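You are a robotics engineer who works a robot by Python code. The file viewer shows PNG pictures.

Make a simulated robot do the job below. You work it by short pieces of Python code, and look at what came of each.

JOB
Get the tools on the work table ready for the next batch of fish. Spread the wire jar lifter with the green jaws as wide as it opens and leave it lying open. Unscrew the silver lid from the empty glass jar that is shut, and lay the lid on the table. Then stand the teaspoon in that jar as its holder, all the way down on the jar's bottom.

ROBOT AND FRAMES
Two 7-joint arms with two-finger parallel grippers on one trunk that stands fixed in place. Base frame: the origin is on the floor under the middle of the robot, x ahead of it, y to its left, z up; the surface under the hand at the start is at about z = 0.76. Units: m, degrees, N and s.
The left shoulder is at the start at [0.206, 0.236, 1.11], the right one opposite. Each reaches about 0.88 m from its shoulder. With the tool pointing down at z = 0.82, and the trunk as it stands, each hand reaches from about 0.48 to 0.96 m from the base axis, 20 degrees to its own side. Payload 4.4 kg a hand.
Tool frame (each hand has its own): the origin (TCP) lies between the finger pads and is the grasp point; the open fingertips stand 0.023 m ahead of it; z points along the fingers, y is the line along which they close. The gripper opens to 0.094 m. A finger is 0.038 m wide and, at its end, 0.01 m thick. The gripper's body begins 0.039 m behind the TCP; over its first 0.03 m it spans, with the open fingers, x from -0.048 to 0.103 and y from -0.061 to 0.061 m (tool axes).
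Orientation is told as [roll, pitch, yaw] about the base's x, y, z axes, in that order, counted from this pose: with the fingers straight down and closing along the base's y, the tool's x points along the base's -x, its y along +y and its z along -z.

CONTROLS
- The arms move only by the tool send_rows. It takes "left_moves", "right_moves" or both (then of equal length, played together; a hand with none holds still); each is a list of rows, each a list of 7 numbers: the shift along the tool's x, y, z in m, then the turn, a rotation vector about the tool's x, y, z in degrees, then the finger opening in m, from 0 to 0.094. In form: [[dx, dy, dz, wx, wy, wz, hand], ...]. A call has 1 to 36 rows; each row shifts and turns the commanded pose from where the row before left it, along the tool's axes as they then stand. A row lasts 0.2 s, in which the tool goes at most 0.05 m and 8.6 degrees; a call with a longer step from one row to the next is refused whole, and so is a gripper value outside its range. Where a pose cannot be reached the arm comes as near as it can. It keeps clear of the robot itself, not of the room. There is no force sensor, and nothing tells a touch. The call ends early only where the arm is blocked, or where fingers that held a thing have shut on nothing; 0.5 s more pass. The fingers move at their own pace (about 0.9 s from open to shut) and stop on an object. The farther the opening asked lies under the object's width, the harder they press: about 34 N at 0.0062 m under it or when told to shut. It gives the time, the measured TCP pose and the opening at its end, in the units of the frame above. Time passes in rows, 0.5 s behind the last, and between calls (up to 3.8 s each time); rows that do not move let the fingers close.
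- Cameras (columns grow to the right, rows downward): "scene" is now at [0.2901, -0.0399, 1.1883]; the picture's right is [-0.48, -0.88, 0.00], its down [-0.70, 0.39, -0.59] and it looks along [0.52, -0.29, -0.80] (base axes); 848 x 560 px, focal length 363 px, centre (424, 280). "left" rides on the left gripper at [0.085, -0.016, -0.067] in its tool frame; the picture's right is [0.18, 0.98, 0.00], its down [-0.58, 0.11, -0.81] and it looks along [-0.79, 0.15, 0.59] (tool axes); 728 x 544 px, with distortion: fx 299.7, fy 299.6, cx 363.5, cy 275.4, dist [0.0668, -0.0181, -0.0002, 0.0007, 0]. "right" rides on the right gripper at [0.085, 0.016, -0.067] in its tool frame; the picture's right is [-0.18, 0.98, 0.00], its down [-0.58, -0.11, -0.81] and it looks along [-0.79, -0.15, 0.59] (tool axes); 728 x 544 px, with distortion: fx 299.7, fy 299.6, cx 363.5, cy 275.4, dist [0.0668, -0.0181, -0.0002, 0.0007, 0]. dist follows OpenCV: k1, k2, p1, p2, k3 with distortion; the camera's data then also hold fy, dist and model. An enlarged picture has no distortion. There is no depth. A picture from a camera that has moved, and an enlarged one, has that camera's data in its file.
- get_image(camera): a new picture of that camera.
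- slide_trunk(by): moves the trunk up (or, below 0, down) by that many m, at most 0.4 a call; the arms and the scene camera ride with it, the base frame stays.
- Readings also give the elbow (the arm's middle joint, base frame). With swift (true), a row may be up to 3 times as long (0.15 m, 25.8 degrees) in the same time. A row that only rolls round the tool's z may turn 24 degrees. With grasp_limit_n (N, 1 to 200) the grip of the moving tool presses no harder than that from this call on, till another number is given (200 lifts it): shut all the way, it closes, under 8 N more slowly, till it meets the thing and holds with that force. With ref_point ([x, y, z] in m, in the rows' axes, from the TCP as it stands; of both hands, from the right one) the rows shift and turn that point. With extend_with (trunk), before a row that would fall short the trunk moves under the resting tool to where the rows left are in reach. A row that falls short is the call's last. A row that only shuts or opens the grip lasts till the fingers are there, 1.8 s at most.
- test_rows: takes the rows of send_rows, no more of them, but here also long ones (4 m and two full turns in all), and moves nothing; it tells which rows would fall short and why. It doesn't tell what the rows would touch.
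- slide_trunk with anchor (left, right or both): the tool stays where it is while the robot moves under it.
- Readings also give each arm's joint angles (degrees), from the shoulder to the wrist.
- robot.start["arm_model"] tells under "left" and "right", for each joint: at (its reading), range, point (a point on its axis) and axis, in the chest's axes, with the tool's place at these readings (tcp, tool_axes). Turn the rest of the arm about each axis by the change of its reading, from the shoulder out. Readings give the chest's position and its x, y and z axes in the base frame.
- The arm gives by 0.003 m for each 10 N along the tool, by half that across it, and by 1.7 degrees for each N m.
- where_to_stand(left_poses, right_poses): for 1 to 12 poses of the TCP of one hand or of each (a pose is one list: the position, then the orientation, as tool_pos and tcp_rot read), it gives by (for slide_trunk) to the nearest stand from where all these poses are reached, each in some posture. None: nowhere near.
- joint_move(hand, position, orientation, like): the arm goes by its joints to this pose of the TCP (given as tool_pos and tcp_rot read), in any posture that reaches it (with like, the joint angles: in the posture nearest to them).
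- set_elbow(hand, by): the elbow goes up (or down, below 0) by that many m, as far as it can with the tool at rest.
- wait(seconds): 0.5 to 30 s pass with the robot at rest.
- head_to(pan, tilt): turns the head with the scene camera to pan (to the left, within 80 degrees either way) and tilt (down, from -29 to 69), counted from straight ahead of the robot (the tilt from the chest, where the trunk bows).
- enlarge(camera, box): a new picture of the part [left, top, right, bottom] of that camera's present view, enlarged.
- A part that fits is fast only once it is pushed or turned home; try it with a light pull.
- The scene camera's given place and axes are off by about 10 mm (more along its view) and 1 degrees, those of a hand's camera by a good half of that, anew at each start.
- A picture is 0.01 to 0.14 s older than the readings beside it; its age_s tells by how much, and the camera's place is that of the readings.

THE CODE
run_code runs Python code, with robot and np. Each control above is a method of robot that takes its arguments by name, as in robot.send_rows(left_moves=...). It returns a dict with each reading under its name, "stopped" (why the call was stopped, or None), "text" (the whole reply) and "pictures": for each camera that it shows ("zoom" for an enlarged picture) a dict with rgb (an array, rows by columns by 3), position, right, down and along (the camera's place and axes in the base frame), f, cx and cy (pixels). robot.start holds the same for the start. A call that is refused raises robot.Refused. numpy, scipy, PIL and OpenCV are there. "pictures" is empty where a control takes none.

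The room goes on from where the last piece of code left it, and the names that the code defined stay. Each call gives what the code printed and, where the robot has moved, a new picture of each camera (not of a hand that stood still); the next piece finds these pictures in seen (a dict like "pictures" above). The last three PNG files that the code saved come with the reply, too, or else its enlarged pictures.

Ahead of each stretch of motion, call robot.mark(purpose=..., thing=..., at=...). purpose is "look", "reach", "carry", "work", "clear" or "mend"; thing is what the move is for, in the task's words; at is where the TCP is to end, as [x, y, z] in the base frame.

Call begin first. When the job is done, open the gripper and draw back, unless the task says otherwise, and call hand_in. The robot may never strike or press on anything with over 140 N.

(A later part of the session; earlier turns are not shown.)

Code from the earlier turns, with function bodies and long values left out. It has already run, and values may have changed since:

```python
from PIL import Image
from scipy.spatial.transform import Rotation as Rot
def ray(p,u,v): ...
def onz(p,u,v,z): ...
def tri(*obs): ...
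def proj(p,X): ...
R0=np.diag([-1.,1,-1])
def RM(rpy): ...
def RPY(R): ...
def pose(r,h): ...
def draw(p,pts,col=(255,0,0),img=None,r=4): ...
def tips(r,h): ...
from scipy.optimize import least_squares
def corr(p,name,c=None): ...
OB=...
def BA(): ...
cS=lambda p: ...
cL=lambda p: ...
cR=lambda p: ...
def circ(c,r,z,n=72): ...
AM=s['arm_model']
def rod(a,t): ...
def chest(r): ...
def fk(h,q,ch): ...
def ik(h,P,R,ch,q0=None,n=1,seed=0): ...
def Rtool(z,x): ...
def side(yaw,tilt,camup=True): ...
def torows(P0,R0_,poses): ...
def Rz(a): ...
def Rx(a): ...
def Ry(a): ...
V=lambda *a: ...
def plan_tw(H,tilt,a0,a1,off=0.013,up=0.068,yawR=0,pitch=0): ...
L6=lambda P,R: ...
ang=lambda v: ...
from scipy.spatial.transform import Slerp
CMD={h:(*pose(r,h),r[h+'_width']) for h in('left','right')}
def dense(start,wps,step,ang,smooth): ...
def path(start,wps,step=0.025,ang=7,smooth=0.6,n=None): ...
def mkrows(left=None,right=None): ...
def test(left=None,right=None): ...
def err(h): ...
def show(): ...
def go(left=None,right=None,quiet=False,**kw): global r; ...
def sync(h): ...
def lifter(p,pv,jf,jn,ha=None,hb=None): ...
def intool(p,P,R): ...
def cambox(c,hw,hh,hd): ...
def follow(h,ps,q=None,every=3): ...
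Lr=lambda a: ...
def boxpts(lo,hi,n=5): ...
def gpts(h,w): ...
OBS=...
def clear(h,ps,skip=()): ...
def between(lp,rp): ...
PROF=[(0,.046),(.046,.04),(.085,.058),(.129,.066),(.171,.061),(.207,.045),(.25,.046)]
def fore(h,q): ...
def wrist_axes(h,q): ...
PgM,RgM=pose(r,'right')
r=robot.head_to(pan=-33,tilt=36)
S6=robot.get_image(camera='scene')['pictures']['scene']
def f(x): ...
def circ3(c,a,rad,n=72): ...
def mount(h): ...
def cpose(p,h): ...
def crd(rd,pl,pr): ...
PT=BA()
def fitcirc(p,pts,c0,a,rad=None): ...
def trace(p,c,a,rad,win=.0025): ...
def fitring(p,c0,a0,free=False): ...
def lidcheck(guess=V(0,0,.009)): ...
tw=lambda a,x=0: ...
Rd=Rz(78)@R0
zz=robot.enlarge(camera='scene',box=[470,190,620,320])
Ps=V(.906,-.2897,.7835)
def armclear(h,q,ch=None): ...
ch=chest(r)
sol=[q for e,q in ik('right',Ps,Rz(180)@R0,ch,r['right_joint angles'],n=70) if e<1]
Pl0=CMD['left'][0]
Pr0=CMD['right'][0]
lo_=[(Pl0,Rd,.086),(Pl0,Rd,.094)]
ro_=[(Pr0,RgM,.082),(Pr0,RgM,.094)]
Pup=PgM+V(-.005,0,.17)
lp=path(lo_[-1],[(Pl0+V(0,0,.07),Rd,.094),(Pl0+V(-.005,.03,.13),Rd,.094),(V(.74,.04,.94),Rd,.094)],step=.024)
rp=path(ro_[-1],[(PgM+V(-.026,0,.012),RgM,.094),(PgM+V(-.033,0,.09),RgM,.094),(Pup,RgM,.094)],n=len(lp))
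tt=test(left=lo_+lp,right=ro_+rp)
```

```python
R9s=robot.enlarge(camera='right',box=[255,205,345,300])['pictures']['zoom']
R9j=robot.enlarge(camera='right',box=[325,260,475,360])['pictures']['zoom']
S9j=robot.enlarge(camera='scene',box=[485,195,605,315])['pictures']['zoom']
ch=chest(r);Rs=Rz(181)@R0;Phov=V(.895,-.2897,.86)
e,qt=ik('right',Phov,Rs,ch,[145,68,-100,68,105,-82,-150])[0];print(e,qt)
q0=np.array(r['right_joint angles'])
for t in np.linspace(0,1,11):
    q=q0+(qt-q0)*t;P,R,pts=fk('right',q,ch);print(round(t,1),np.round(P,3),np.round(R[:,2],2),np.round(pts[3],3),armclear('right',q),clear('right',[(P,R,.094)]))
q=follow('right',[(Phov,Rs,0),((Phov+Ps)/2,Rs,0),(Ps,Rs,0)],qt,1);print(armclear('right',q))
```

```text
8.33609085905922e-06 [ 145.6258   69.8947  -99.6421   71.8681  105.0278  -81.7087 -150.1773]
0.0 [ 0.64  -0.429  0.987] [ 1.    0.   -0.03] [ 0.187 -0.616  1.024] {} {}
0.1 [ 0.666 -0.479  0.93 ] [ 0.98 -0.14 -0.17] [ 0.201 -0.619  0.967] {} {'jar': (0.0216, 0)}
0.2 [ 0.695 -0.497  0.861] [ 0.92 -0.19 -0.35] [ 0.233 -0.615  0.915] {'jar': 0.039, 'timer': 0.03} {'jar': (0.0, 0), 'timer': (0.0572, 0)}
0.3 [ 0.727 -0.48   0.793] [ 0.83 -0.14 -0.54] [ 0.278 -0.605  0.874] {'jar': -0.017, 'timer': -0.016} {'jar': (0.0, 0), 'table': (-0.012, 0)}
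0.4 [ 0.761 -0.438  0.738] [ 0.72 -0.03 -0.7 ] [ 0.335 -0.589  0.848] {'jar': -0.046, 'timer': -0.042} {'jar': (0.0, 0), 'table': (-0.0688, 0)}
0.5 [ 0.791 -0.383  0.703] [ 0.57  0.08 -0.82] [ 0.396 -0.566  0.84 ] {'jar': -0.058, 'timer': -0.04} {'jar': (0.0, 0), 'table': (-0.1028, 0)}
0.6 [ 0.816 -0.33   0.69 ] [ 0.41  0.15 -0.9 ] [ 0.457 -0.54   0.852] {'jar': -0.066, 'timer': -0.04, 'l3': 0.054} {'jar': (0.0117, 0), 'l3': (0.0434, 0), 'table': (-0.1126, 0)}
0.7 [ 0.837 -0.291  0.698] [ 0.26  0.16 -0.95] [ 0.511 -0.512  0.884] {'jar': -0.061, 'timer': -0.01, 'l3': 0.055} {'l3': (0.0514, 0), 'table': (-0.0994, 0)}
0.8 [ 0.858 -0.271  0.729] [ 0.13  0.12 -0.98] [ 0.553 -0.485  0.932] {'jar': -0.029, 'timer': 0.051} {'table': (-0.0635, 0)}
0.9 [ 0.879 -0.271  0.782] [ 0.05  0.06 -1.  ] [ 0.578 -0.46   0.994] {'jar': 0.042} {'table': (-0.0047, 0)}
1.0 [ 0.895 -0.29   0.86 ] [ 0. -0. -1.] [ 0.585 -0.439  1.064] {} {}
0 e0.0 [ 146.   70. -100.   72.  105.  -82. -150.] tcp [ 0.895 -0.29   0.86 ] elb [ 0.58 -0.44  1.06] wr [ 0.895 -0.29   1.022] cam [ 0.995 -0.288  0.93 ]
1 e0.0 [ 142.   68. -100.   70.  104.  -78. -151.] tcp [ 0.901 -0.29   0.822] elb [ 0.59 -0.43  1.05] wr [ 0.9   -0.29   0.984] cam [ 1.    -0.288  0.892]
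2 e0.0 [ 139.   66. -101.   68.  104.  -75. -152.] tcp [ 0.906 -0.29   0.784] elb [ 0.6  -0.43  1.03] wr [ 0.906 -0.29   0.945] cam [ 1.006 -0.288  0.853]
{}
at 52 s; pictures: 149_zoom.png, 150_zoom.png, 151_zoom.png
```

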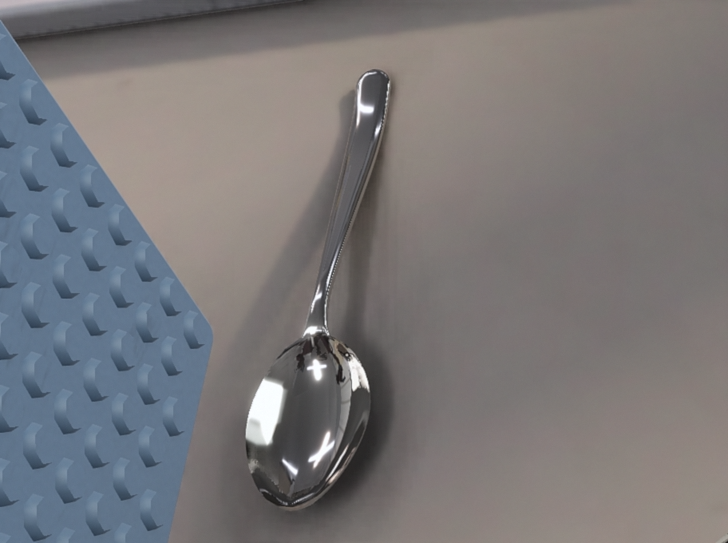

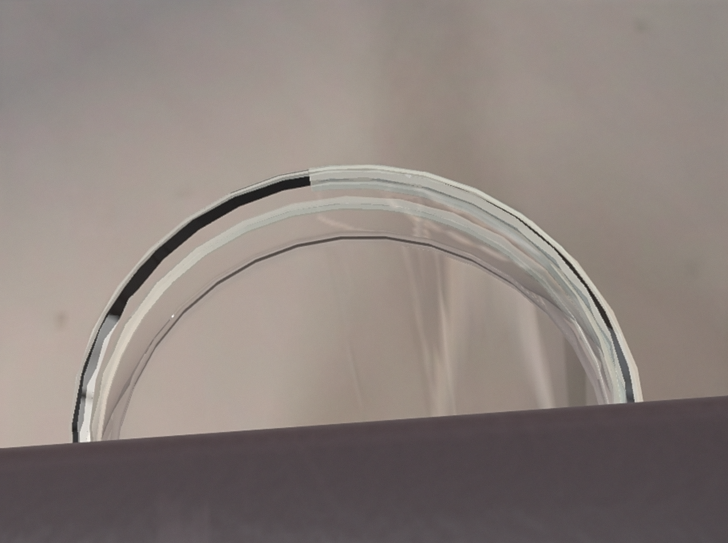

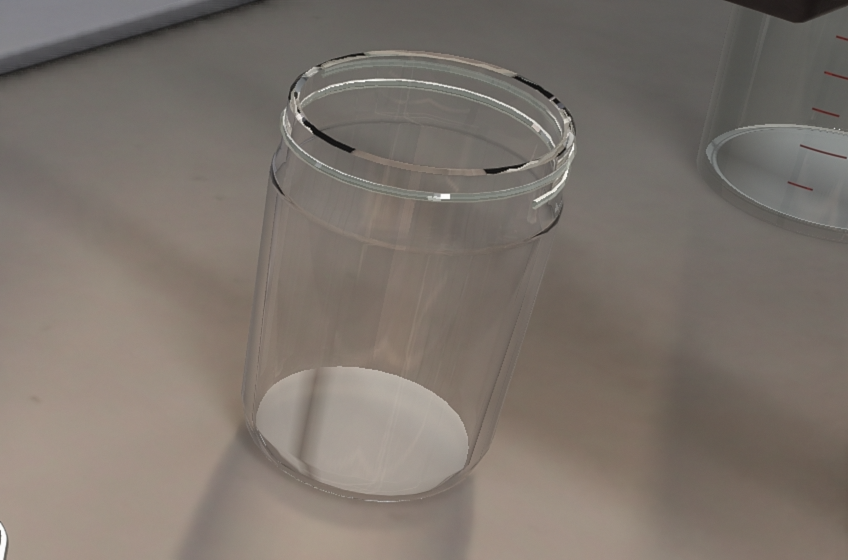

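```python
Pa,Ra,_=CMD['right']
Wa=Pa-.162*Ra[:,2];Wb=Phov+V(0,0,.162)
def fly(n=18,arc=.05,dy=0):
    sl=Slerp([0,1],Rot.from_matrix([Ra,Rs]));o=[]
    for t in np.linspace(0,1,n+1)[1:]:
        R=sl(t).as_matrix();o.append((Wa+(Wb-Wa)*t+V(0,dy,arc)*np.sin(np.pi*t)+.162*R[:,2],R,.094-.06*t))
    return o
fl=fly()
print(test(right=fl),'|',test(right=fl+[(Ps,Rs,.034)]))
for k in(0,3,5):
  for q1 in(20,60):
    P,R,_=([CMD['right']]+fl)[k]
    lo,hi=np.array(AM['right']['range']).T
    def f_(q):
        p,r_,_=fk('right',q,ch);return np.r_[(p-P)*1000,np.degrees(Rot.from_matrix(r_@R.T).as_rotvec())*3,q[0]-q1]
    o=least_squares(f_,[q1,80,40-q1,130,30,-50,-110],bounds=(lo,hi));print('start',k,np.round(o.x),round(o.cost,1),fk('right',o.x,ch)[2][3])
    q=follow('right',fl[k:],o.x,6)
```

```text
right hand would fall short: row 18 (row 18: joint 2 at its end (1 is at the shoulder); short by 0.014 m and 5.0 degrees; another posture of the arm reaches the last pose; with extend_with the robot looks for a place from which the rows are in reach) | right hand would fall short: row 18, 19 (row 18: joint 2 at its end (1 is at the shoulder); short by 0.015 m and 5.0 degrees; another posture of the arm reaches the last pose; with extend_with the robot looks for a place from which the rows are in reach)
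start 0 [  20.   65.   50.  142.   29.  -48. -133.] 0.0 [ 0.2222 -0.5887  0.8263]
0 e0.0 [  22.   71.   47.  139.   32.  -52. -131.] tcp [ 0.664 -0.42   0.984] elb [ 0.25 -0.6   0.85] wr [ 0.503 -0.419  1.003] cam [ 0.607 -0.42   1.091]
6 e0.0 [  26.  110.   29.  119.   58.  -52. -119.] tcp [ 0.772 -0.374  0.955] elb [ 0.37 -0.59  1.06] wr [ 0.642 -0.374  1.051] cam [ 0.775 -0.373  1.077]
12 e0.0 [   1.  140.   37.   91.  106.  -49. -142.] tcp [ 0.847 -0.328  0.905] elb [ 0.48 -0.47  1.16] wr [ 0.78  -0.328  1.052] cam [ 0.909 -0.326  1.01 ]
17 e19.7 [ -40.  147.   90.   66.  100.  -82. -152.] tcp [ 0.895 -0.29   0.86 ] elb [ 0.55 -0.44  1.04] wr [ 0.87  -0.301  1.022] cam [ 0.995 -0.288  0.93 ]
start 0 [  55.   39.   49.  143.   41.  -75. -172.] 14.1 [ 0.3539 -0.4464  0.6719]
0 e0.0 [  57.   41.   45.  141.   39.  -78. -170.] tcp [ 0.664 -0.42   0.984] elb [ 0.37 -0.46  0.68] wr [ 0.503 -0.419  1.003] cam [ 0.607 -0.42   1.091]
6 e0.0 [  76.   52.   21.  122.   37. -100. -161.] tcp [ 0.772 -0.374  0.955] elb [ 0.48 -0.47  0.76] wr [ 0.642 -0.374  1.051] cam [ 0.775 -0.373  1.077]
12 e0.0 [  92.   51.    2.   98.   40. -115. -159.] tcp [ 0.847 -0.328  0.905] elb [ 0.55 -0.43  0.81] wr [ 0.78  -0.328  1.052] cam [ 0.909 -0.326  1.01 ]
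17 e0.0 [ 109.   55.  -26.   71.   60. -115. -155.] tcp [ 0.895 -0.29   0.86 ] elb [ 0.6  -0.41  0.89] wr [ 0.895 -0.29   1.022] cam [ 0.995 -0.288  0.93 ]
start 3 [  20.   85.   44.  133.   37.  -54. -123.] 0.0 [ 0.29   -0.6153  0.9306]
0 e0.0 [  21.   91.   41.  130.   41.  -55. -122.] tcp [ 0.723 -0.397  0.972] elb [ 0.31 -0.61  0.96] wr [ 0.573 -0.396  1.031] cam [ 0.695 -0.396  1.09 ]
6 e0.0 [  11.  127.   35.  106.   81.  -47. -127.] tcp [ 0.813 -0.35   0.932] elb [ 0.43 -0.53  1.13] wr [ 0.711 -0.351  1.058] cam [ 0.846 -0.35   1.05 ]
12 e0.0 [ -17.  147.   54.   73.  115.  -65. -152.] tcp [ 0.876 -0.305  0.876] elb [ 0.54 -0.43  1.12] wr [ 0.849 -0.305  1.036] cam [ 0.963 -0.303  0.962]
14 e19.7 [ -40.  147.   90.   66.  100.  -82. -152.] tcp [ 0.895 -0.29   0.86 ] elb [ 0.55 -0.44  1.04] wr [ 0.87  -0.301  1.022] cam [ 0.995 -0.288  0.93 ]
start 3 [  60.   50.   36.  135.   37.  -84. -162.] 0.0 [ 0.394  -0.49    0.7242]
0 e0.0 [  63.   52.   32.  132.   37.  -87. -161.] tcp [ 0.723 -0.397  0.972] elb [ 0.41 -0.49  0.74] wr [ 0.573 -0.396  1.031] cam [ 0.695 -0.396  1.09 ]
6 e0.0 [  84.   56.    9.  111.   42. -106. -157.] tcp [ 0.813 -0.35   0.932] elb [ 0.51 -0.47  0.8 ] wr [ 0.711 -0.351  1.058] cam [ 0.846 -0.35   1.05 ]
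12 e0.0 [ 101.   55.  -14.   83.   52. -115. -155.] tcp [ 0.876 -0.305  0.876] elb [ 0.58 -0.42  0.86] wr [ 0.849 -0.305  1.036] cam [ 0.963 -0.303  0.962]
14 e0.0 [ 109.   55.  -26.   71.   60. -115. -155.] tcp [ 0.895 -0.29   0.86 ] elb [ 0.6  -0.41  0.89] wr [ 0.895 -0.29   1.022] cam [ 0.995 -0.288  0.93 ]
start 5 [  20.   98.   40.  126.   46.  -54. -120.] 0.0 [ 0.3314 -0.6102  0.9987]
0 e0.0 [  20.  104.   38.  123.   52.  -53. -119.] tcp [ 0.757 -0.381  0.961] elb [ 0.35 -0.6   1.03] wr [ 0.619 -0.381  1.045] cam [ 0.749 -0.381  1.083]
6 e0.0 [   3.  135.   39.   96.   97.  -49. -136.] tcp [ 0.836 -0.335  0.914] elb [ 0.46 -0.5   1.15] wr [ 0.757 -0.335  1.055] cam [ 0.889 -0.334  1.024]
12 e19.7 [ -40.  147.   90.   66.  100.  -82. -152.] tcp [ 0.895 -0.29   0.86 ] elb [ 0.55 -0.44  1.04] wr [ 0.87  -0.301  1.022] cam [ 0.995 -0.288  0.93 ]
start 5 [  60.   65.   25.  128.   42.  -83. -149.] 0.0 [ 0.3998 -0.544   0.798 ]
0 e0.0 [  64.   67.   20.  125.   44.  -86. -149.] tcp [ 0.757 -0.381  0.961] elb [ 0.42 -0.54  0.81] wr [ 0.619 -0.381  1.045] cam [ 0.749 -0.381  1.083]
6 e0.0 [  90.   64.   -5.  102.   52. -104. -150.] tcp [ 0.836 -0.335  0.914] elb [ 0.52 -0.49  0.85] wr [ 0.757 -0.335  1.055] cam [ 0.889 -0.334  1.024]
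12 e0.0 [ 109.   55.  -26.   71.   60. -115. -155.] tcp [ 0.895 -0.29   0.86 ] elb [ 0.6  -0.41  0.89] wr [ 0.895 -0.29   1.022] cam [ 0.995 -0.288  0.93 ]
at 52 s; pictures: scene
```

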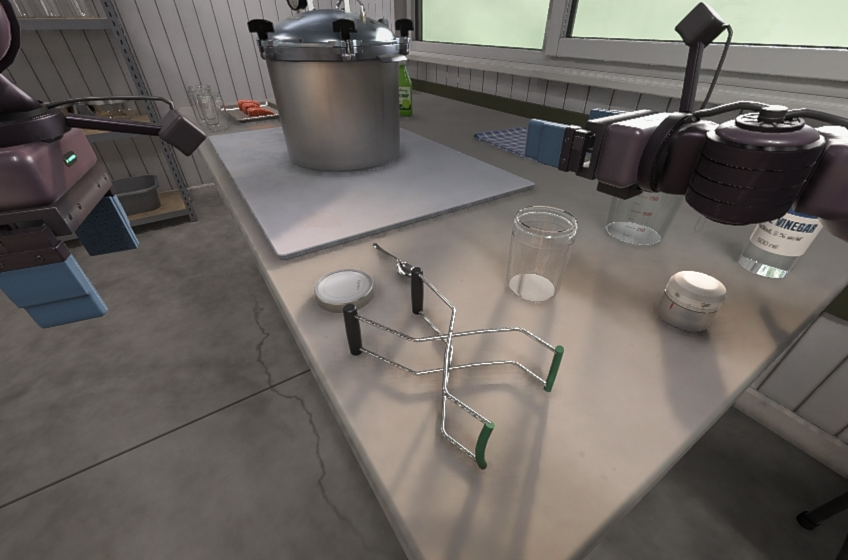

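```python
def ikq1(P,R,q1,qi):
    def f_(q):
        p,r_,_=fk('right',q,ch);return np.r_[(p-P)*1000,np.degrees(Rot.from_matrix(r_@R.T).as_rotvec())*3,q[0]-q1]
    o=least_squares(f_,np.clip(qi,lo+.1,hi-.1),bounds=(lo,hi));return o.x,o.cost
def swing(qa,qb):
    out={};zs=[];ez=[]
    for t in np.linspace(0,1,15):
        q=qa+(qb-qa)*t;P,R,pts=fk('right',q,ch);zs.append(P[2]);ez.append(pts[3][2])
        for n,v in list(armclear('right',q).items())+[(n,v[0]) for n,v in clear('right',[(P,R,.094)]).items()]:out[n]=min(v,out.get(n,1))
    return 'sink %.3f minz %.3f elbow %.3f'%(min(zs[0],zs[-1])-min(zs),min(zs),min(ez)),out
fl=fly(arc=.08);qs=[];q=r['right_joint angles']
for P,R,_ in fl:q=ik('right',P,R,ch,q)[0][1];qs.append(q)
for k1 in(4,6,8):
    for k2 in(10,13,17):
        for q1 in(125,145):
            qb,c=ikq1(*fl[k2][:2],q1,[q1,90,50-q1,95,80,-70,-140])
            print(k1,k2,np.round(qs[k1]),np.round(qb),round(c,1),*swing(qs[k1],qb))
```

```text
4 10 [ -37.  103.   93.  124.   46.  -48. -114.] [ 125.   95.  -63.  107.   76.  -72. -134.] 0.0 sink 0.033 minz 0.918 elbow 0.990 {'jar': 0.0459}
4 10 [ -37.  103.   93.  124.   46.  -48. -114.] [ 145.   96.  -87.  107.   78.  -66. -133.] 0.0 sink 0.044 minz 0.908 elbow 0.997 {'jar': 0.0354}
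4 13 [ -37.  103.   93.  124.   46.  -48. -114.] [ 125.   84.  -63.   94.   82.  -83. -140.] 0.0 sink 0.052 minz 0.862 elbow 0.944 {'jar': 0.0212, 'timer': 0.056}
4 13 [ -37.  103.   93.  124.   46.  -48. -114.] [ 145.   86.  -90.   94.   89.  -73. -140.] 0.0 sink 0.069 minz 0.846 elbow 0.958 {'jar': 0.0068, 'table': 0.0451}
4 17 [ -37.  103.   93.  124.   46.  -48. -114.] [ 125.   68.  -63.   72.   86.  -97. -149.] 0.0 sink 0.093 minz 0.767 elbow 0.882 {'jar': -0.029, 'cup': 0.0312, 'table': -0.0291, 'timer': -0.012}
4 17 [ -37.  103.   93.  124.   46.  -48. -114.] [ 145.   70.  -99.   72.  104.  -82. -150.] 0.0 sink 0.127 minz 0.733 elbow 0.899 {'jar': -0.048, 'table': -0.0677, 'timer': 0.006, 'cup': 0.054}
6 10 [ -37.  110.   95.  116.   60.  -54. -123.] [ 125.   95.  -63.  107.   76.  -72. -134.] 0.0 sink 0.022 minz 0.930 elbow 1.006 {}
6 10 [ -37.  110.   95.  116.   60.  -54. -123.] [ 145.   96.  -87.  107.   78.  -66. -133.] 0.0 sink 0.031 minz 0.920 elbow 1.016 {'jar': 0.0581}
6 13 [ -37.  110.   95.  116.   60.  -54. -123.] [ 125.   84.  -63.   94.   82.  -83. -140.] 0.0 sink 0.040 minz 0.874 elbow 0.959 {'jar': 0.0409}
6 13 [ -37.  110.   95.  116.   60.  -54. -123.] [ 145.   86.  -90.   94.   89.  -73. -140.] 0.0 sink 0.057 minz 0.858 elbow 0.976 {'jar': 0.0299, 'table': 0.0591}
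6 17 [ -37.  110.   95.  116.   60.  -54. -123.] [ 125.   68.  -63.   72.   86.  -97. -149.] 0.0 sink 0.080 minz 0.780 elbow 0.895 {'cup': 0.024, 'jar': -0.015, 'table': -0.0159, 'timer': 0.0}
6 17 [ -37.  110.   95.  116.   60.  -54. -123.] [ 145.   70.  -99.   72.  104.  -82. -150.] 0.0 sink 0.112 minz 0.748 elbow 0.916 {'jar': -0.031, 'cup': 0.035, 'table': -0.0512, 'timer': 0.022}
8 10 [ -36.  117.   95.  108.   70.  -60. -130.] [ 125.   95.  -63.  107.   76.  -72. -134.] 0.0 sink 0.016 minz 0.936 elbow 1.016 {}
8 10 [ -36.  117.   95.  108.   70.  -60. -130.] [ 145.   96.  -87.  107.   78.  -66. -133.] 0.0 sink 0.023 minz 0.929 elbow 1.030 {}
8 13 [ -36.  117.   95.  108.   70.  -60. -130.] [ 125.   84.  -63.   94.   82.  -83. -140.] 0.0 sink 0.034 minz 0.880 elbow 0.971 {'jar': 0.0559}
8 13 [ -36.  117.   95.  108.   70.  -60. -130.] [ 145.   86.  -90.   94.   89.  -73. -140.] 0.0 sink 0.047 minz 0.867 elbow 0.991 {'jar': 0.0464}
8 17 [ -36.  117.   95.  108.   70.  -60. -130.] [ 125.   68.  -63.   72.   86.  -97. -149.] 0.0 sink 0.071 minz 0.789 elbow 0.906 {'cup': 0.0151, 'table': -0.0048, 'jar': -0.002, 'timer': 0.013}
8 17 [ -36.  117.   95.  108.   70.  -60. -130.] [ 145.   70.  -99.   72.  104.  -82. -150.] 0.0 sink 0.102 minz 0.758 elbow 0.931 {'cup': 0.024, 'jar': -0.013, 'table': -0.0402, 'timer': 0.038}
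at 52 s; pictures: none, as the robot has not moved
```

```python
robot.mark(purpose='reach',thing='teaspoon',at=[float(v) for v in Ps])
go(right=fl[:9])
ch=chest(r);qa=np.array(r['right_joint angles'])
qb,c=ikq1(*fl[12][:2],135,[135,90,-78,98,83,-74,-138]);sw=swing(qa,qb);print(np.round(qb),c,sw)
if not r['stopped'] and min(list(sw[1].values())+[1])>.04:
    r=robot.joint_move(hand='right',position=[float(v) for v in fl[12][0]],orientation=[float(v) for v in RPY(fl[12][1])],like=[float(v) for v in qb])
    CMD['right']=(fl[12][0],fl[12][1],CMD['right'][2]);show()
    print(test(right=fl[13:]+[(Ps,Rs,.034)]))
```

```text
t 54.6 stopped None chest [0.2276, -0.0007, 0.9961]
left [0.7381, 0.0417, 0.9386] [0.0, 0.3, 78.1] w 0.0939 err mm [-1.9  1.7 -1.4] deg [-0.3  0.1  0.1] 
   q [150.0, 58.3, -84.3, 100.6, 104.4, -90.2, 152.6] elbow [0.6138, 0.3674, 1.0897]
right [0.7974, -0.3583, 0.9706] [0.2, 43.8, -178.8] w 0.064 err mm [-2.9 -0.2 -0.2] deg [0.1 0.3 0.7] 
   q [-39.0, 116.9, 97.9, 108.2, 70.5, -60.5, -130.9] elbow [0.4099, -0.5688, 1.0684]
[ 135.   89.  -76.   99.   83.  -75. -138.] 3.6737336314692134e-23 ('sink 0.033 minz 0.895 elbow 0.996', {'jar': 0.0575})
t 63.1 stopped None chest [0.2276, -0.0006, 0.9964]
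left [0.739, 0.0417, 0.9367] [0.0, 0.4, 78.1] w 0.0939 err mm [-1.   1.7 -3.3] deg [-0.4  0.1  0.1] 
   q [150.2, 58.3, -84.8, 100.6, 104.6, -89.8, 152.5] elbow [0.6132, 0.3671, 1.0909]
right [0.8461, -0.3282, 0.9283] [0.3, 24.5, -179.1] w 0.064 err mm [-0.8 -0.6  0.7] deg [-0.1 -0.   0.1] 
   q [131.3, 88.5, -71.4, 98.9, 81.8, -76.3, -138.0] elbow [0.4999, -0.533, 1.0432]
every row is in reach
at 63 s; pictures: scene, right
```

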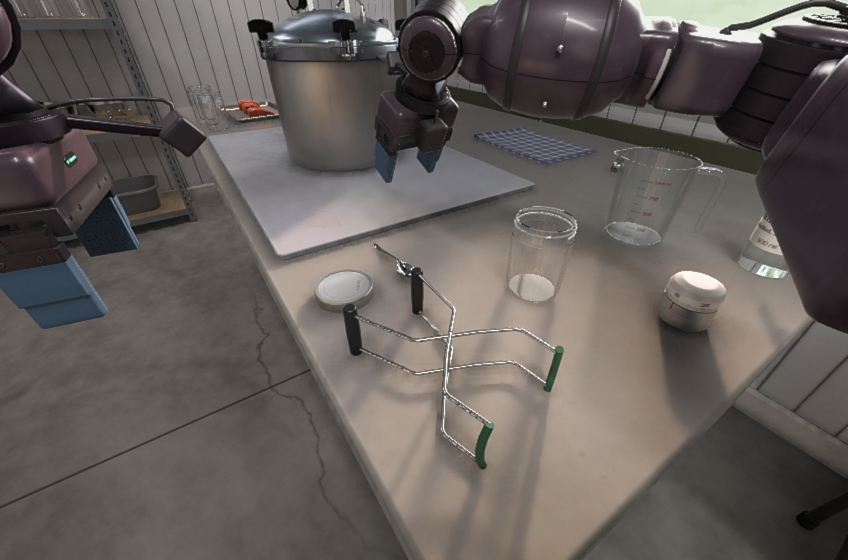

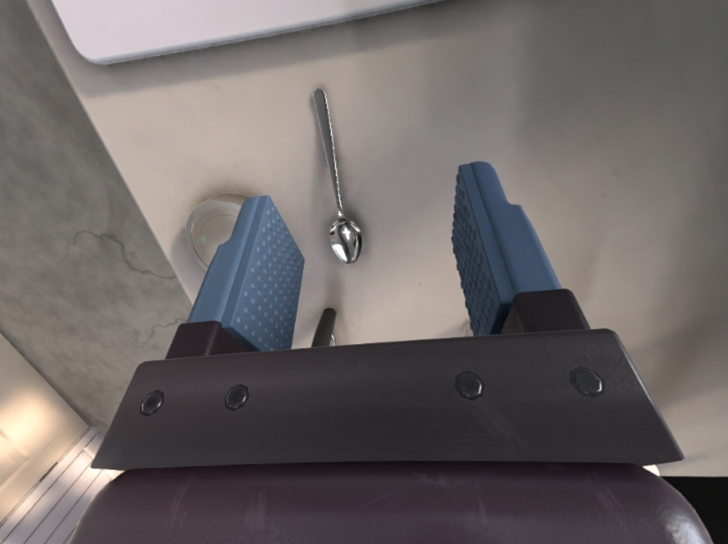

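```python
R10s=robot.enlarge(camera='right',box=[230,75,440,275])['pictures']['zoom']
p=path(CMD['right'],[(fl[15][0],fl[15][1],.045),(V(.903,-.2897,.845),Rs,.032),(Ps+V(0,0,.026),Rs,.032)],step=.02,ang=5)
tt=test(right=p);print(tt)
if tt=='every row is in reach':go(right=p)
print(armclear('right',r['right_joint angles']))
R11s=robot.enlarge(camera='right',box=[270,140,440,320])['pictures']['zoom'];r11=r
Image.fromarray(R10s['rgb']).save('a.png');Image.fromarray(R11s['rgb']).save('b.png')
for p_ in(R9s,R10s,R11s):print([proj(cR(p_),PT[n]) for n in('spE','spN','spT')])
```

```text
every row is in reach
t 65.6 stopped None chest [0.2282, 0.0002, 0.9959]
left [0.7388, 0.0415, 0.9372] [0.0, 0.4, 78.1] w 0.0939 err mm [-1.2  1.5 -2.8] deg [-0.4  0.1  0.1] 
   q [150.1, 58.3, -84.7, 100.6, 104.6, -89.8, 152.5] elbow [0.6132, 0.3671, 1.0909]
right [0.9068, -0.2897, 0.8094] [0.1, 0.2, -179.1] w 0.0331 err mm [ 0.8  0.  -0.1] deg [-0.1 -0.2 -0.1] 
   q [127.8, 67.1, -76.3, 68.9, 91.1, -86.9, -150.1] elbow [0.5948, -0.4383, 0.9872]
{'jar': 0.042}
[array([374.9733,  67.7463]), array([314.454 , 334.0985]), array([292.9798, 504.6662])]
[array([321.6225,  23.8129]), array([385.6177, 381.8526]), array([417.5155, 515.6379])]
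[array([400.4045,  84.0521]), array([473.4106, 494.9163]), array([499.7104, 590.8295])]
at 66 s; pictures: scene, right, a.png, b.png
```

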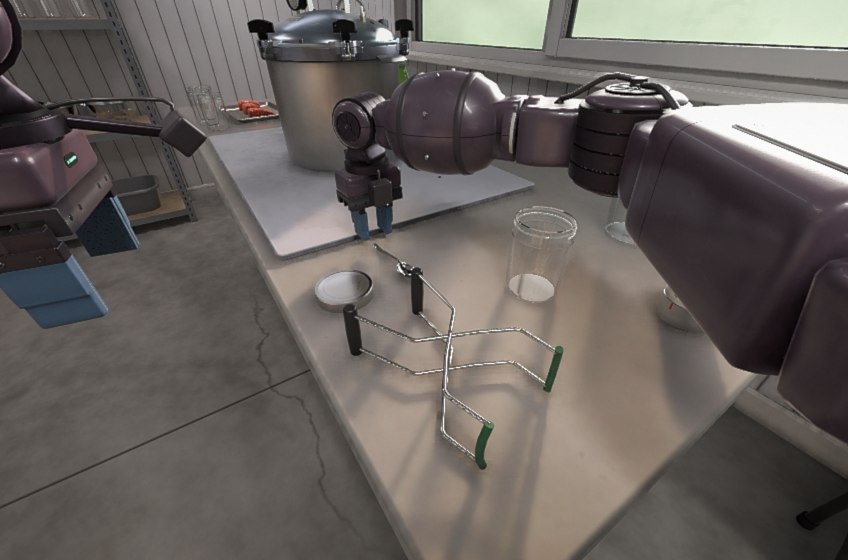

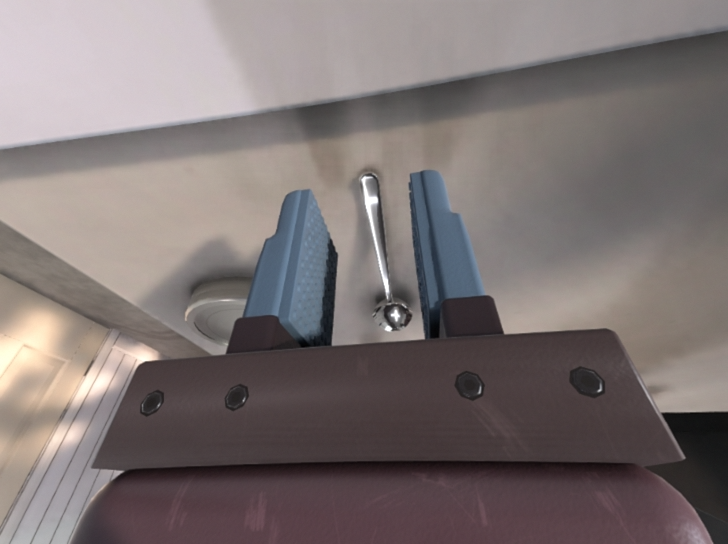

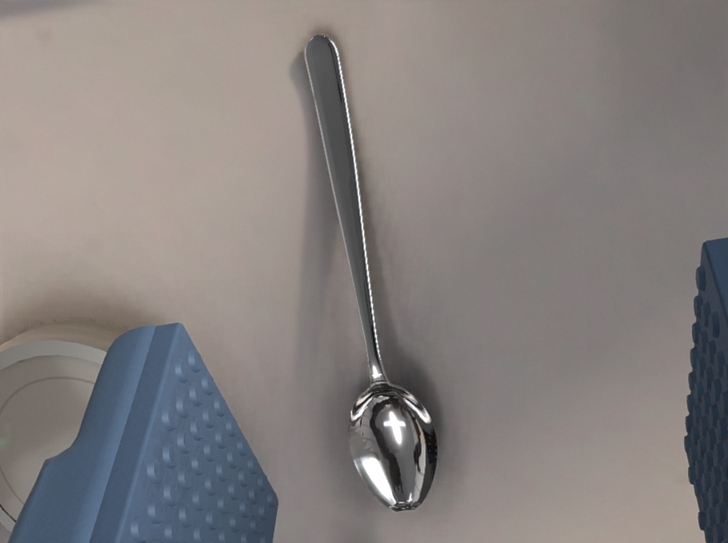

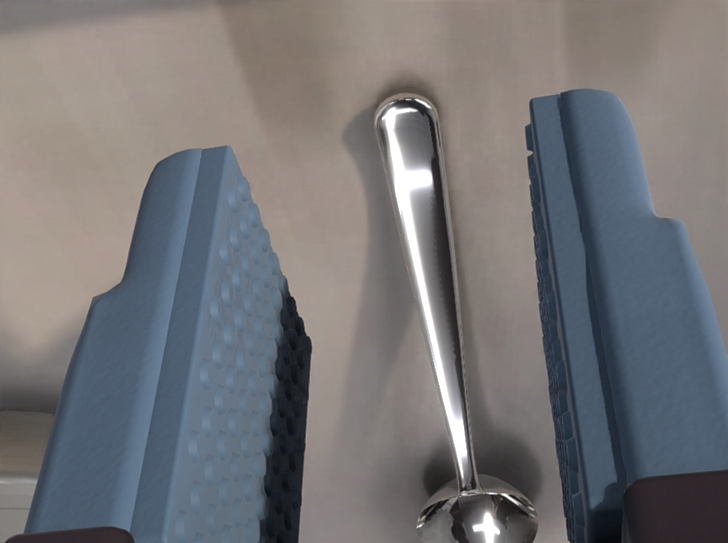

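```python
OB['spE']+=[('right',R9s,374,70,5),('right',R10s,320,35,4),('right',R11s,404,96,6)]
OB['spN']+=[('right',R9s,316,336,6),('right',R10s,380,383,5),('right',R11s,468,491,6)]
OB['spT']+=[('right',R9s,287,508,6),('right',R10s,405,509,5)]
PT=BA()
P,R=cpose(R11s,'right');print(P,RPY(R))
for n in('spE','spN','spT'):print(n,R.T@(PT[n]-P))
c_=cR(R11s)
for z in(.762,.764):
    print(z,[R.T@(onz(c_,u,v,z)-P) for u,v in[(404,96),(375,122),(440,120),(391,185),(448,185)]])
print(R.T@(onz(c_,468,491,.7726)-P))
```

```text
spT right [ 11.8557 -13.2324]
spT left [22.4944 11.3653]
spT right [9.4041 4.4032]
tip left right 1 1 [-5.9405  1.8728]
scene [ 0.0027 -0.001  -0.0124] [0.225  0.0597 0.3187]
left [-0.0054 -0.0028 -0.0032] [-0.3459 -0.0285 -0.372 ]
right [-0.0017 -0.0012  0.0061] [-0.4849 -0.1268 -0.0071]
g [ 0.0184  0.0004  0.0229  0.0389  0.0214  0.0266 -0.0476] cost 36.839720824812446
hA [ 0.7033 -0.1713  0.8316] [0.001  0.0005 0.0011]
hB [ 0.7196 -0.2296  0.8303] [0.0011 0.0005 0.0011]
pivt [ 0.6027 -0.2294  0.828 ] [0.001  0.0008 0.0014]
gft [ 0.5126 -0.2916  0.8278] [0.0005 0.0005 0.0008]
bAt [ 0.6235 -0.1968  0.8218] [0.0007 0.0006 0.0012]
bBt [ 0.6371 -0.2471  0.8268] [0.0008 0.0008 0.0013]
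bAb [ 0.6223 -0.1973  0.77  ] [0.001  0.0008 0.0016]
jft [ 0.5598 -0.2916  0.8238] [0.001  0.0008 0.0015]
jfb [ 0.5598 -0.2914  0.7722] [0.0011 0.0008 0.0018]
jnt [ 0.5336 -0.1969  0.8277] [0.0008 0.0008 0.0013]
jnb [ 0.5344 -0.1964  0.7649] [0.0009 0.0009 0.0017]
lid [ 0.6595 -0.4301  0.8786] [0.0009 0.0004 0.0008]
spE [ 0.9098 -0.2896  0.7631] [0.0005 0.0004 0.0006]
spN [ 0.8157 -0.2897  0.7724] [0.0006 0.0004 0.0007]
speck [ 0.7344 -0.353   0.7594] [0.0006 0.0005 0.0009]
tT [ 0.671  -0.4514  0.8792] [0.0007 0.0005 0.0007]
ta [ 0.6469 -0.4501  0.8799] [0.0007 0.0004 0.0007]
spT [ 0.7695 -0.2911  0.7732] [0.0009 0.0008 0.0014]
[ 0.9051 -0.2889  0.8099] [   0.1421    0.2548 -179.0733]
spE [0.0045 0.0006 0.0468]
spN [-0.0895 -0.0008  0.0371]
spT [-0.1357 -0.0001  0.0361]
0.762 [array([0.0037, 0.0008, 0.0479]), array([ 0.0002, -0.0041,  0.0479]), array([-0.0012,  0.0052,  0.0479]), array([-0.0117, -0.0039,  0.0478]), array([-0.0133,  0.0047,  0.0478])]
0.764 [array([0.0051, 0.001 , 0.0459]), array([ 0.0016, -0.0038,  0.0459]), array([0.0003, 0.0054, 0.0459]), array([-0.01  , -0.0036,  0.0458]), array([-0.0116,  0.0049,  0.0458])]
[-0.0879 -0.0015  0.0369]
at 66 s; pictures: none, as the robot has not moved
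```

```python
Pc,Rc,_=CMD['right']
Rs2=Rc@Rz(1.0);Ps2=Pc+Rc@V(.0015,.0006,0)+V(0,0,-.0273)
robot.mark(purpose='reach',thing='teaspoon',at=[float(v) for v in Ps2])
go(right=[(Ps2+V(0,0,d),Rs2,.026) for d in(.018,.009,.004,.001,0,0)],grasp_limit_n=16)
print(armclear('right',r['right_joint angles']))
R12s=robot.enlarge(camera='right',box=[280,160,450,340])['pictures']['zoom']
P,R=cpose(R12s,'right');print(P,R.T@(PT['spE']-P),proj(cR(R12s),PT['spE']))
S12=robot.enlarge(camera='scene',box=[340,215,420,280])['pictures']['zoom']
```

```text
t 66.8 stopped None chest [0.2282, 0.0003, 0.9959]
left [0.7388, 0.0417, 0.9372] [0.0, 0.4, 78.1] w 0.0939 err mm [-1.2  1.7 -2.8] deg [-0.4  0.1  0.1] 
   q [150.1, 58.3, -84.7, 100.6, 104.6, -89.8, 152.5] elbow [0.6132, 0.3671, 1.0909]
right [0.9083, -0.29, 0.7829] [0.2, 0.0, -179.8] w 0.0264 err mm [0.8 0.3 0.7] deg [-0.2 -0.   0.2] 
   q [125.5, 66.2, -76.2, 67.9, 90.2, -84.7, -149.7] elbow [0.5912, -0.4383, 0.9718]
{'jar': 0.029}
[ 0.9072 -0.2899  0.782 ] [ 0.0025 -0.0004  0.0189] [368.1128 190.1683]
at 67 s; pictures: scene, right, 165_zoom.png, 166_zoom.png
```

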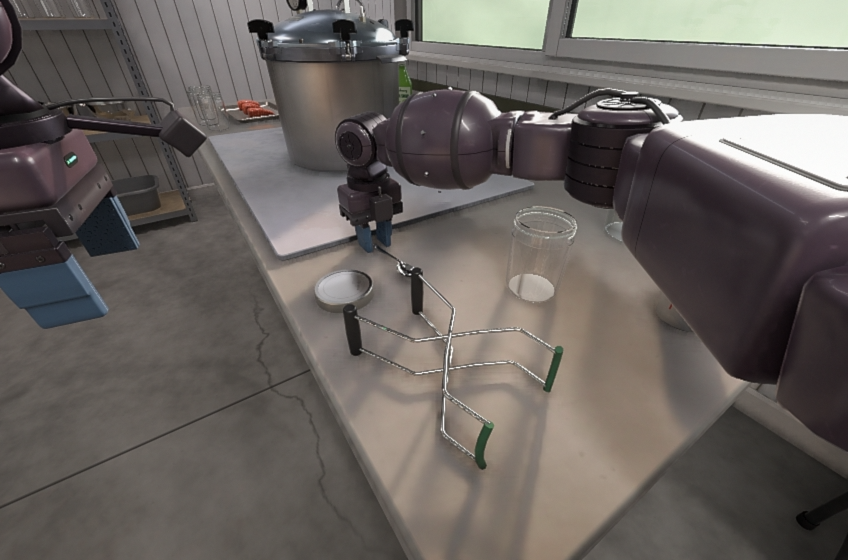

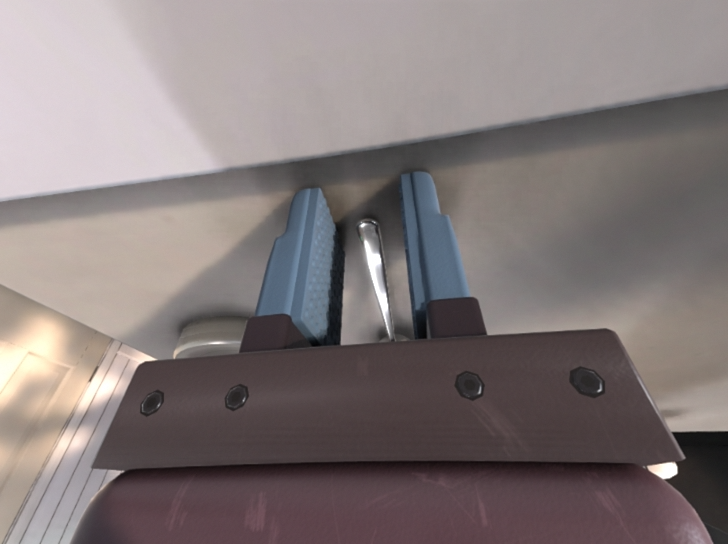

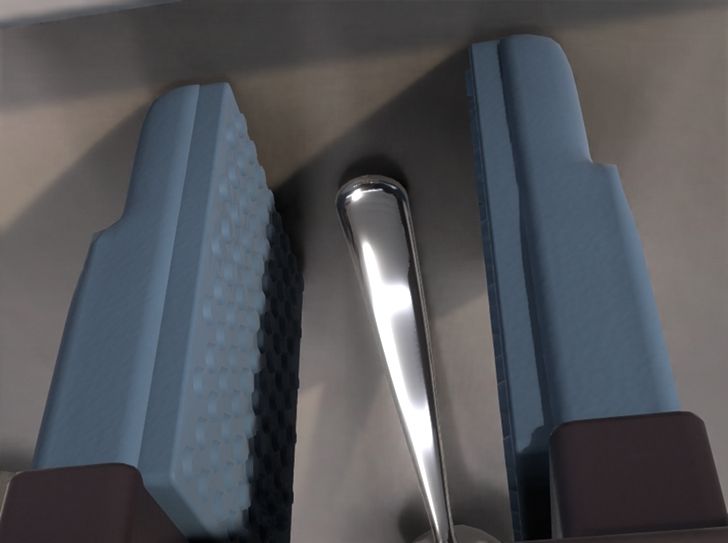

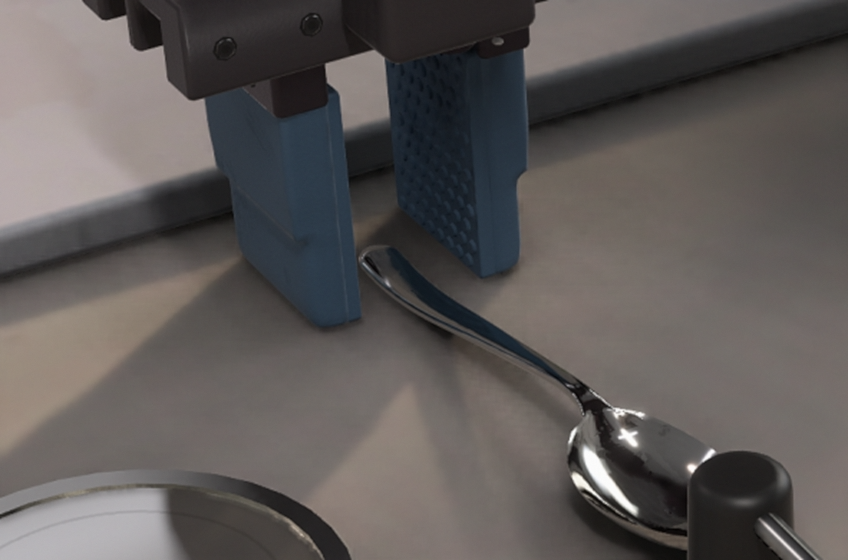

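```python
go(right=[(Ps2,Rs2,0.0)],grasp_limit_n=16)
R13s=robot.enlarge(camera='right',box=[280,160,450,340])['pictures']['zoom']
if r['right_width']>.004:
    robot.mark(purpose='carry',thing='teaspoon',at=[0.65,-0.428,0.9])
    go(right=[(Ps2+V(-d*.15,0,d),Rs2,0.0) for d in(.004,.012,.024,.04,.055)])
R14s=robot.enlarge(camera='right',box=[280,160,450,340])['pictures']['zoom']
S14=robot.enlarge(camera='scene',box=[345,185,445,265])['pictures']['zoom']
```

```text
t 68.4 stopped None chest [0.228, 0.0003, 0.9959]
left [0.7387, 0.0416, 0.9371] [0.0, 0.4, 78.1] w 0.0939 err mm [-1.3  1.6 -2.9] deg [-0.4  0.1  0.1] 
   q [150.1, 58.3, -84.7, 100.6, 104.6, -89.8, 152.5] elbow [0.6132, 0.3671, 1.0909]
right [0.908, -0.2895, 0.7828] [0.0, -0.1, -179.8] w 0.0085 err mm [0.5 0.8 0.6] deg [-0.   0.1  0.2] 
   q [125.4, 66.1, -76.1, 67.8, 90.4, -84.8, -149.8] elbow [0.5912, -0.4383, 0.9718]
t 69.8 stopped None chest [0.2281, 0.0002, 0.9961]
left [0.7389, 0.0416, 0.9368] [0.0, 0.4, 78.1] w 0.0939 err mm [-1.1  1.6 -3.2] deg [-0.4  0.1  0.1] 
   q [150.0, 58.3, -84.8, 100.6, 104.5, -89.8, 152.5] elbow [0.6132, 0.3671, 1.0909]
right [0.9, -0.2914, 0.8372] [0.0, 0.0, -179.8] w 0.0085 err mm [ 0.7 -1.1  0. ] deg [0.  0.  0.2] 
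   q [129.8, 68.8, -76.0, 71.0, 92.2, -89.1, -148.4] elbow [0.5875, -0.4473, 1.003]
at 70 s; pictures: scene, right, 169_zoom.png, 171_zoom.png, 172_zoom.png
```

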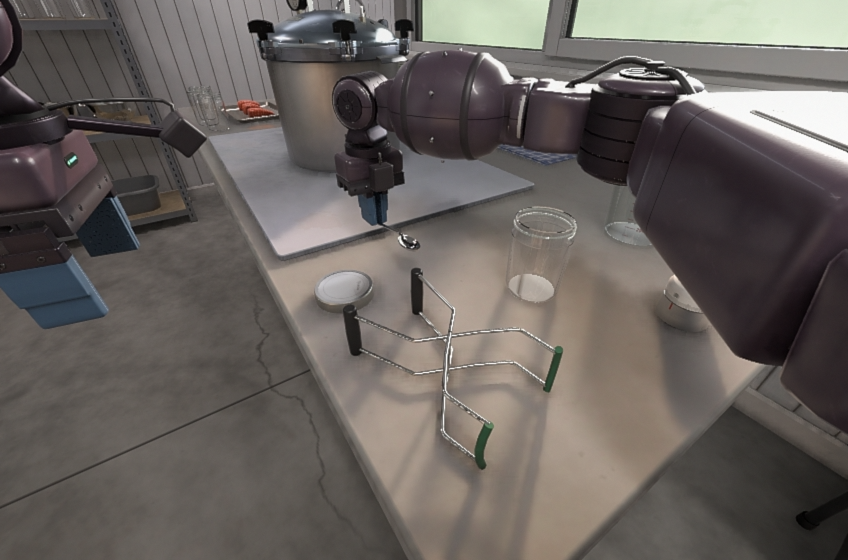

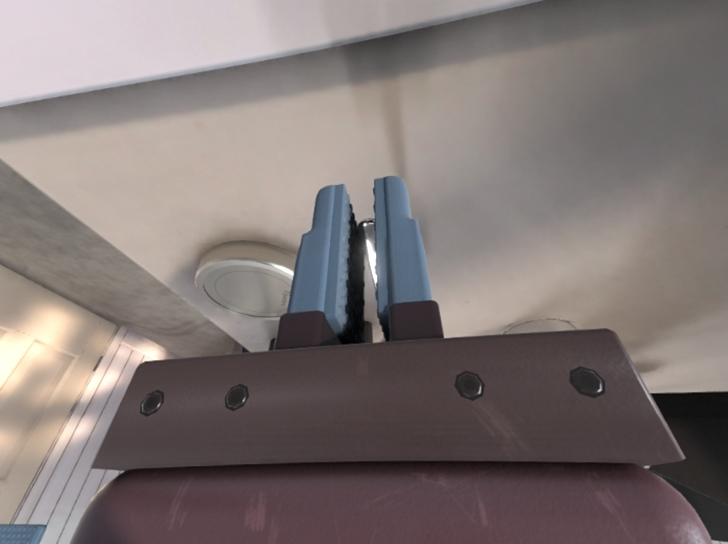

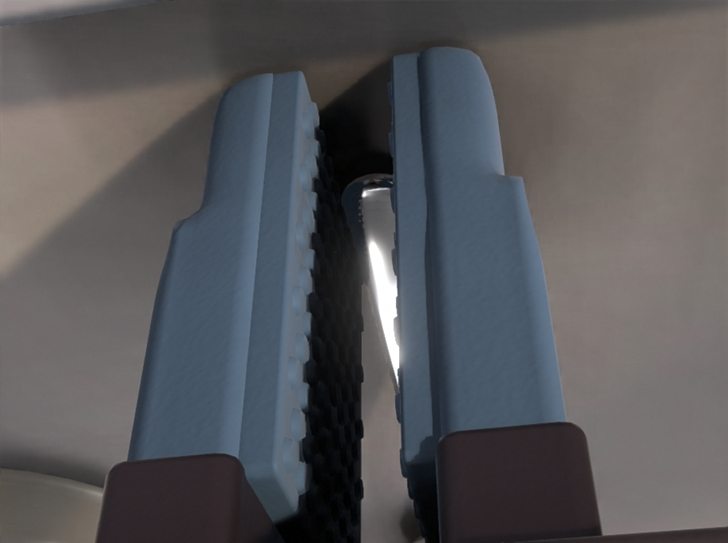

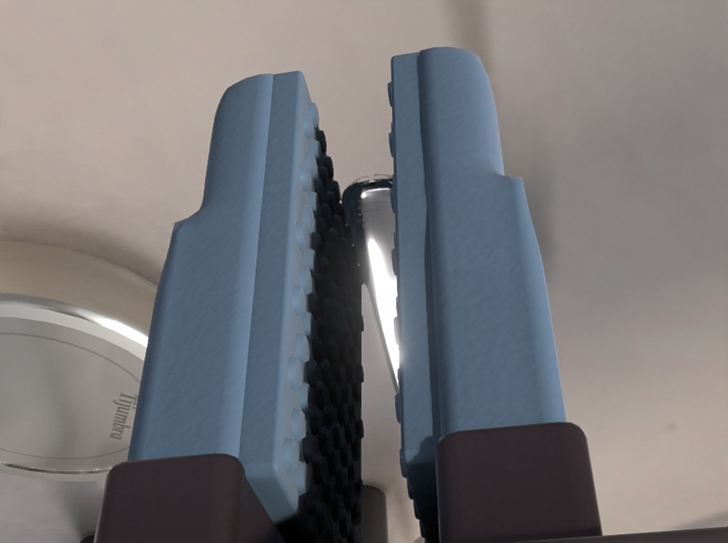

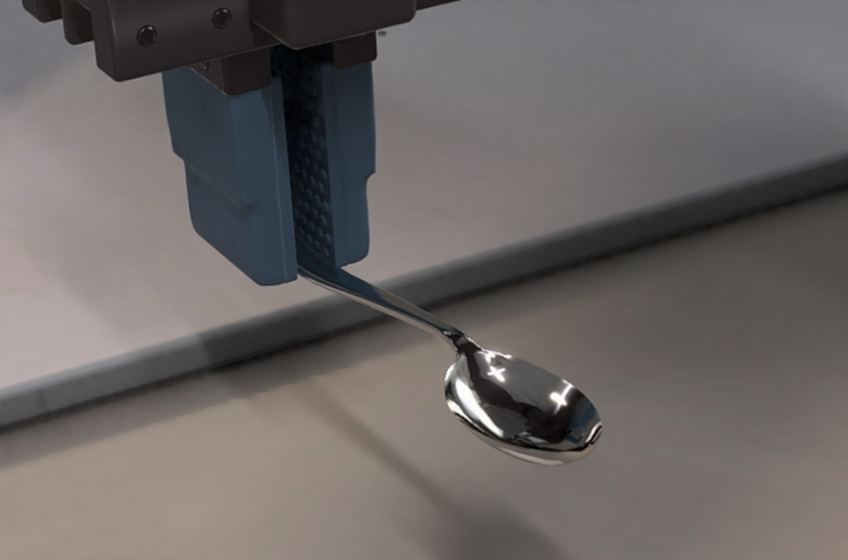

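```python
def fitflat(obs,x0,fixxy=None):
    def g(x):
        c=x[:2] if fixxy is None else fixxy
        return np.array([np.linalg.norm(onz(p,u,v,x[2])[:2]-c)-x[3] for p,u,v in obs])*1000
    o=least_squares(g,x0,x_scale=.01);return o.x,np.round(o.fun,1)
sj=cS(S9j);rj=cR(R9j)
rim,e=fitflat([(sj,*p) for p in[(289,97),(320,61),(395,51),(520,73),(576,128),(545,165),(460,176),(352,153)]]+[(rj,*p) for p in[(73,425),(105,310),(230,193),(345,165),(470,188),(570,253),(635,360)]],[.66,-.428,.876,.04]);print('rim',rim,e)
bp=[(sj,*p) for p in[(256,416),(285,377),(340,366),(420,386),(469,447),(440,484),(385,495),(300,472)]]
print('bottom',fitflat(bp,[.66,-.428,.765,.035],rim[:2]))
print('scene check',proj(cS(S12),PT['spE']),proj(cS(S12),PT['spN']),proj(sj,PT['speck']))
P12,R12=cpose(R13s,'right')
SP={n:R12.T@(PT[n]-P12)*V(1,0,1) for n in('spE','spN','spT')};print(SP)
P,R=cpose(R14s,'right');print([proj(cS(S14),P+R@SP[n]) for n in SP],[proj(cS(S14),P+R@V(-.0184,y,.0229)) for y in(-.0047,.0047)])
JC=rim[:2];Ri=side(0,8);Pin=V(JC[0]-.002,JC[1],.766)-Ri@SP['spT'];Pab=Pin+V(0,0,.128);print(Pin)
Pa,Ra,_=CMD['right'];sl=Slerp([0,1],Rot.from_matrix([Ra,Ri]));cp=[]
for t in np.linspace(0,1,23)[1:]:
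    u=t*t*(3-2*t)*.6+.4*t
    P=Pa+(Pab-Pa)*V(u**1.25,u**1.25,1-(1-u)**1.8);cp.append((P,sl(u).as_matrix(),0.0))
print(np.round([P+R@SP['spT'] for P,R,_ in cp[::2]],3))
print(test(right=cp+[(Pin,Ri,0)]))
q=r['right_joint angles']
for P,R,_ in cp[1::3]+[(Pab,Ri,0),(Pin,Ri,0)]:
    e,q=ik('right',P,R,chest(r),q)[0];print(round(e,1),np.round(q),np.round(fk('right',q,chest(r))[2][3],2),armclear('right',q))
```

```text
rim [ 0.6585 -0.4281  0.8768  0.0397] [-0.2  0.7 -0.5  0.6 -0.6  0.5  0.6 -0.4 -0.6  0.   0.5  0.2 -0.3 -0.2 -0.2]
bottom (array([0.66  , 5.0612, 0.7636, 0.0341]), array([-0. ,  0.4,  0.8, -0.5, -1.3, -0.3,  0.6,  0.2]))
scene check [372.1438 243.6114] [595.4567 408.8131] [ 33.9502 398.5305]
{'spE': array([ 0.0042, -0.    ,  0.0183]), 'spN': array([-0.0899, -0.    ,  0.0089]), 'spT': array([-0.1362,  0.    ,  0.008 ])}
[array([272.9302, 215.7852]), array([467.9245, 335.4377]), array([583.1111, 421.9634])] [array([300.2839, 273.1129]), array([335.1181, 263.1096])]
[ 0.6675 -0.4281  0.9019]
[[ 0.761 -0.291  0.832]
 [ 0.754 -0.297  0.841]
 [ 0.744 -0.305  0.852]
 [ 0.731 -0.317  0.862]
 [ 0.717 -0.332  0.871]
 [ 0.704 -0.348  0.879]
 [ 0.692 -0.366  0.885]
 [ 0.682 -0.383  0.89 ]
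 [ 0.672 -0.399  0.893]
 [ 0.664 -0.414  0.894]
 [ 0.659 -0.424  0.894]]
every row is in reach
0.0 [ 130.   72.  -75.   76.   91.  -87. -146.] [ 0.58 -0.46  1.01] {}
0.0 [ 131.   79.  -73.   87.   86.  -82. -141.] [ 0.55 -0.5   1.03] {}
0.0 [ 131.   89.  -71.  101.   80.  -76. -136.] [ 0.5  -0.54  1.04] {}
0.0 [ 131.  101.  -69.  114.   73.  -67. -130.] [ 0.43 -0.57  1.06] {}
0.0 [ 130.  113.  -69.  125.   62.  -55. -122.] [ 0.35 -0.59  1.07] {}
0.0 [ 132.  125.  -74.  133.   48.  -44. -112.] [ 0.28 -0.6   1.08] {}
0.0 [ 138.  133.  -83.  138.   31.  -37. -102.] [ 0.23 -0.6   1.07] {}
0.0 [142. 137. -88. 140.  23. -34. -98.] [ 0.2  -0.6   1.06] {}
0.0 [ 138.  131. -112.  140.  -23.  -39.  -65.] [ 0.24 -0.6   1.06] {}
at 70 s; pictures: scene
```

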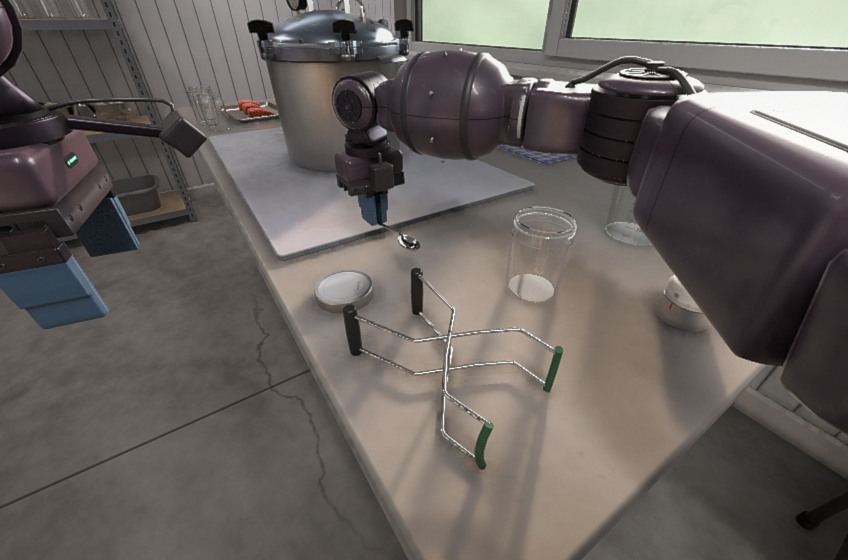

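```python
cp2=[(P+V(0,0,.012*np.sin(np.pi*((i+1)/len(cp))**1.7)),R,w) for i,(P,R,w) in enumerate(cp)]
robot.mark(purpose='carry',thing='teaspoon',at=[float(v) for v in Pin])
go(right=cp2)
S15=robot.enlarge(camera='scene',box=[470,85,640,245])['pictures']['zoom'];R15=robot.get_image(camera='right')['pictures']['right']
P,R=cpose(R15,'right');print(P,[P+R@SP[n] for n in SP])
print([proj(cS(S15),P+R@SP[n]) for n in SP],[proj(cS(S15),P+R@V(x,-.0147,.0229)) for x in(-.0184,.0184)])
```

```text
t 74.7 stopped None chest [0.2284, 0.0002, 0.9957]
left [0.7389, 0.0416, 0.937] [0.0, 0.4, 78.1] w 0.0939 err mm [-1.1  1.6 -3. ] deg [-0.4  0.1  0.1] 
   q [150.1, 58.3, -84.7, 100.6, 104.6, -89.8, 152.5] elbow [0.6132, 0.3671, 1.0909]
right [0.6671, -0.4278, 1.0301] [-0.1, 81.8, 180.0] w 0.0085 err mm [-0.4  0.3  0.2] deg [0.  0.2 0.1] 
   q [137.0, 136.7, -84.9, 140.1, 21.2, -33.3, -94.6] elbow [0.2026, -0.5915, 1.0723]
[ 0.6685 -0.4271  1.0308] [array([ 0.6871, -0.4271,  1.0324]), array([ 0.6647, -0.4271,  0.9406]), array([ 0.6573, -0.427 ,  0.8949])]
[array([414.5052,  -2.3272]), array([412.0895, 297.6471]), array([402.8478, 425.0411])] [array([366.7479,  79.3978]), array([375.1177, -48.8985])]
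at 75 s; pictures: scene, right, 177_zoom.png
```

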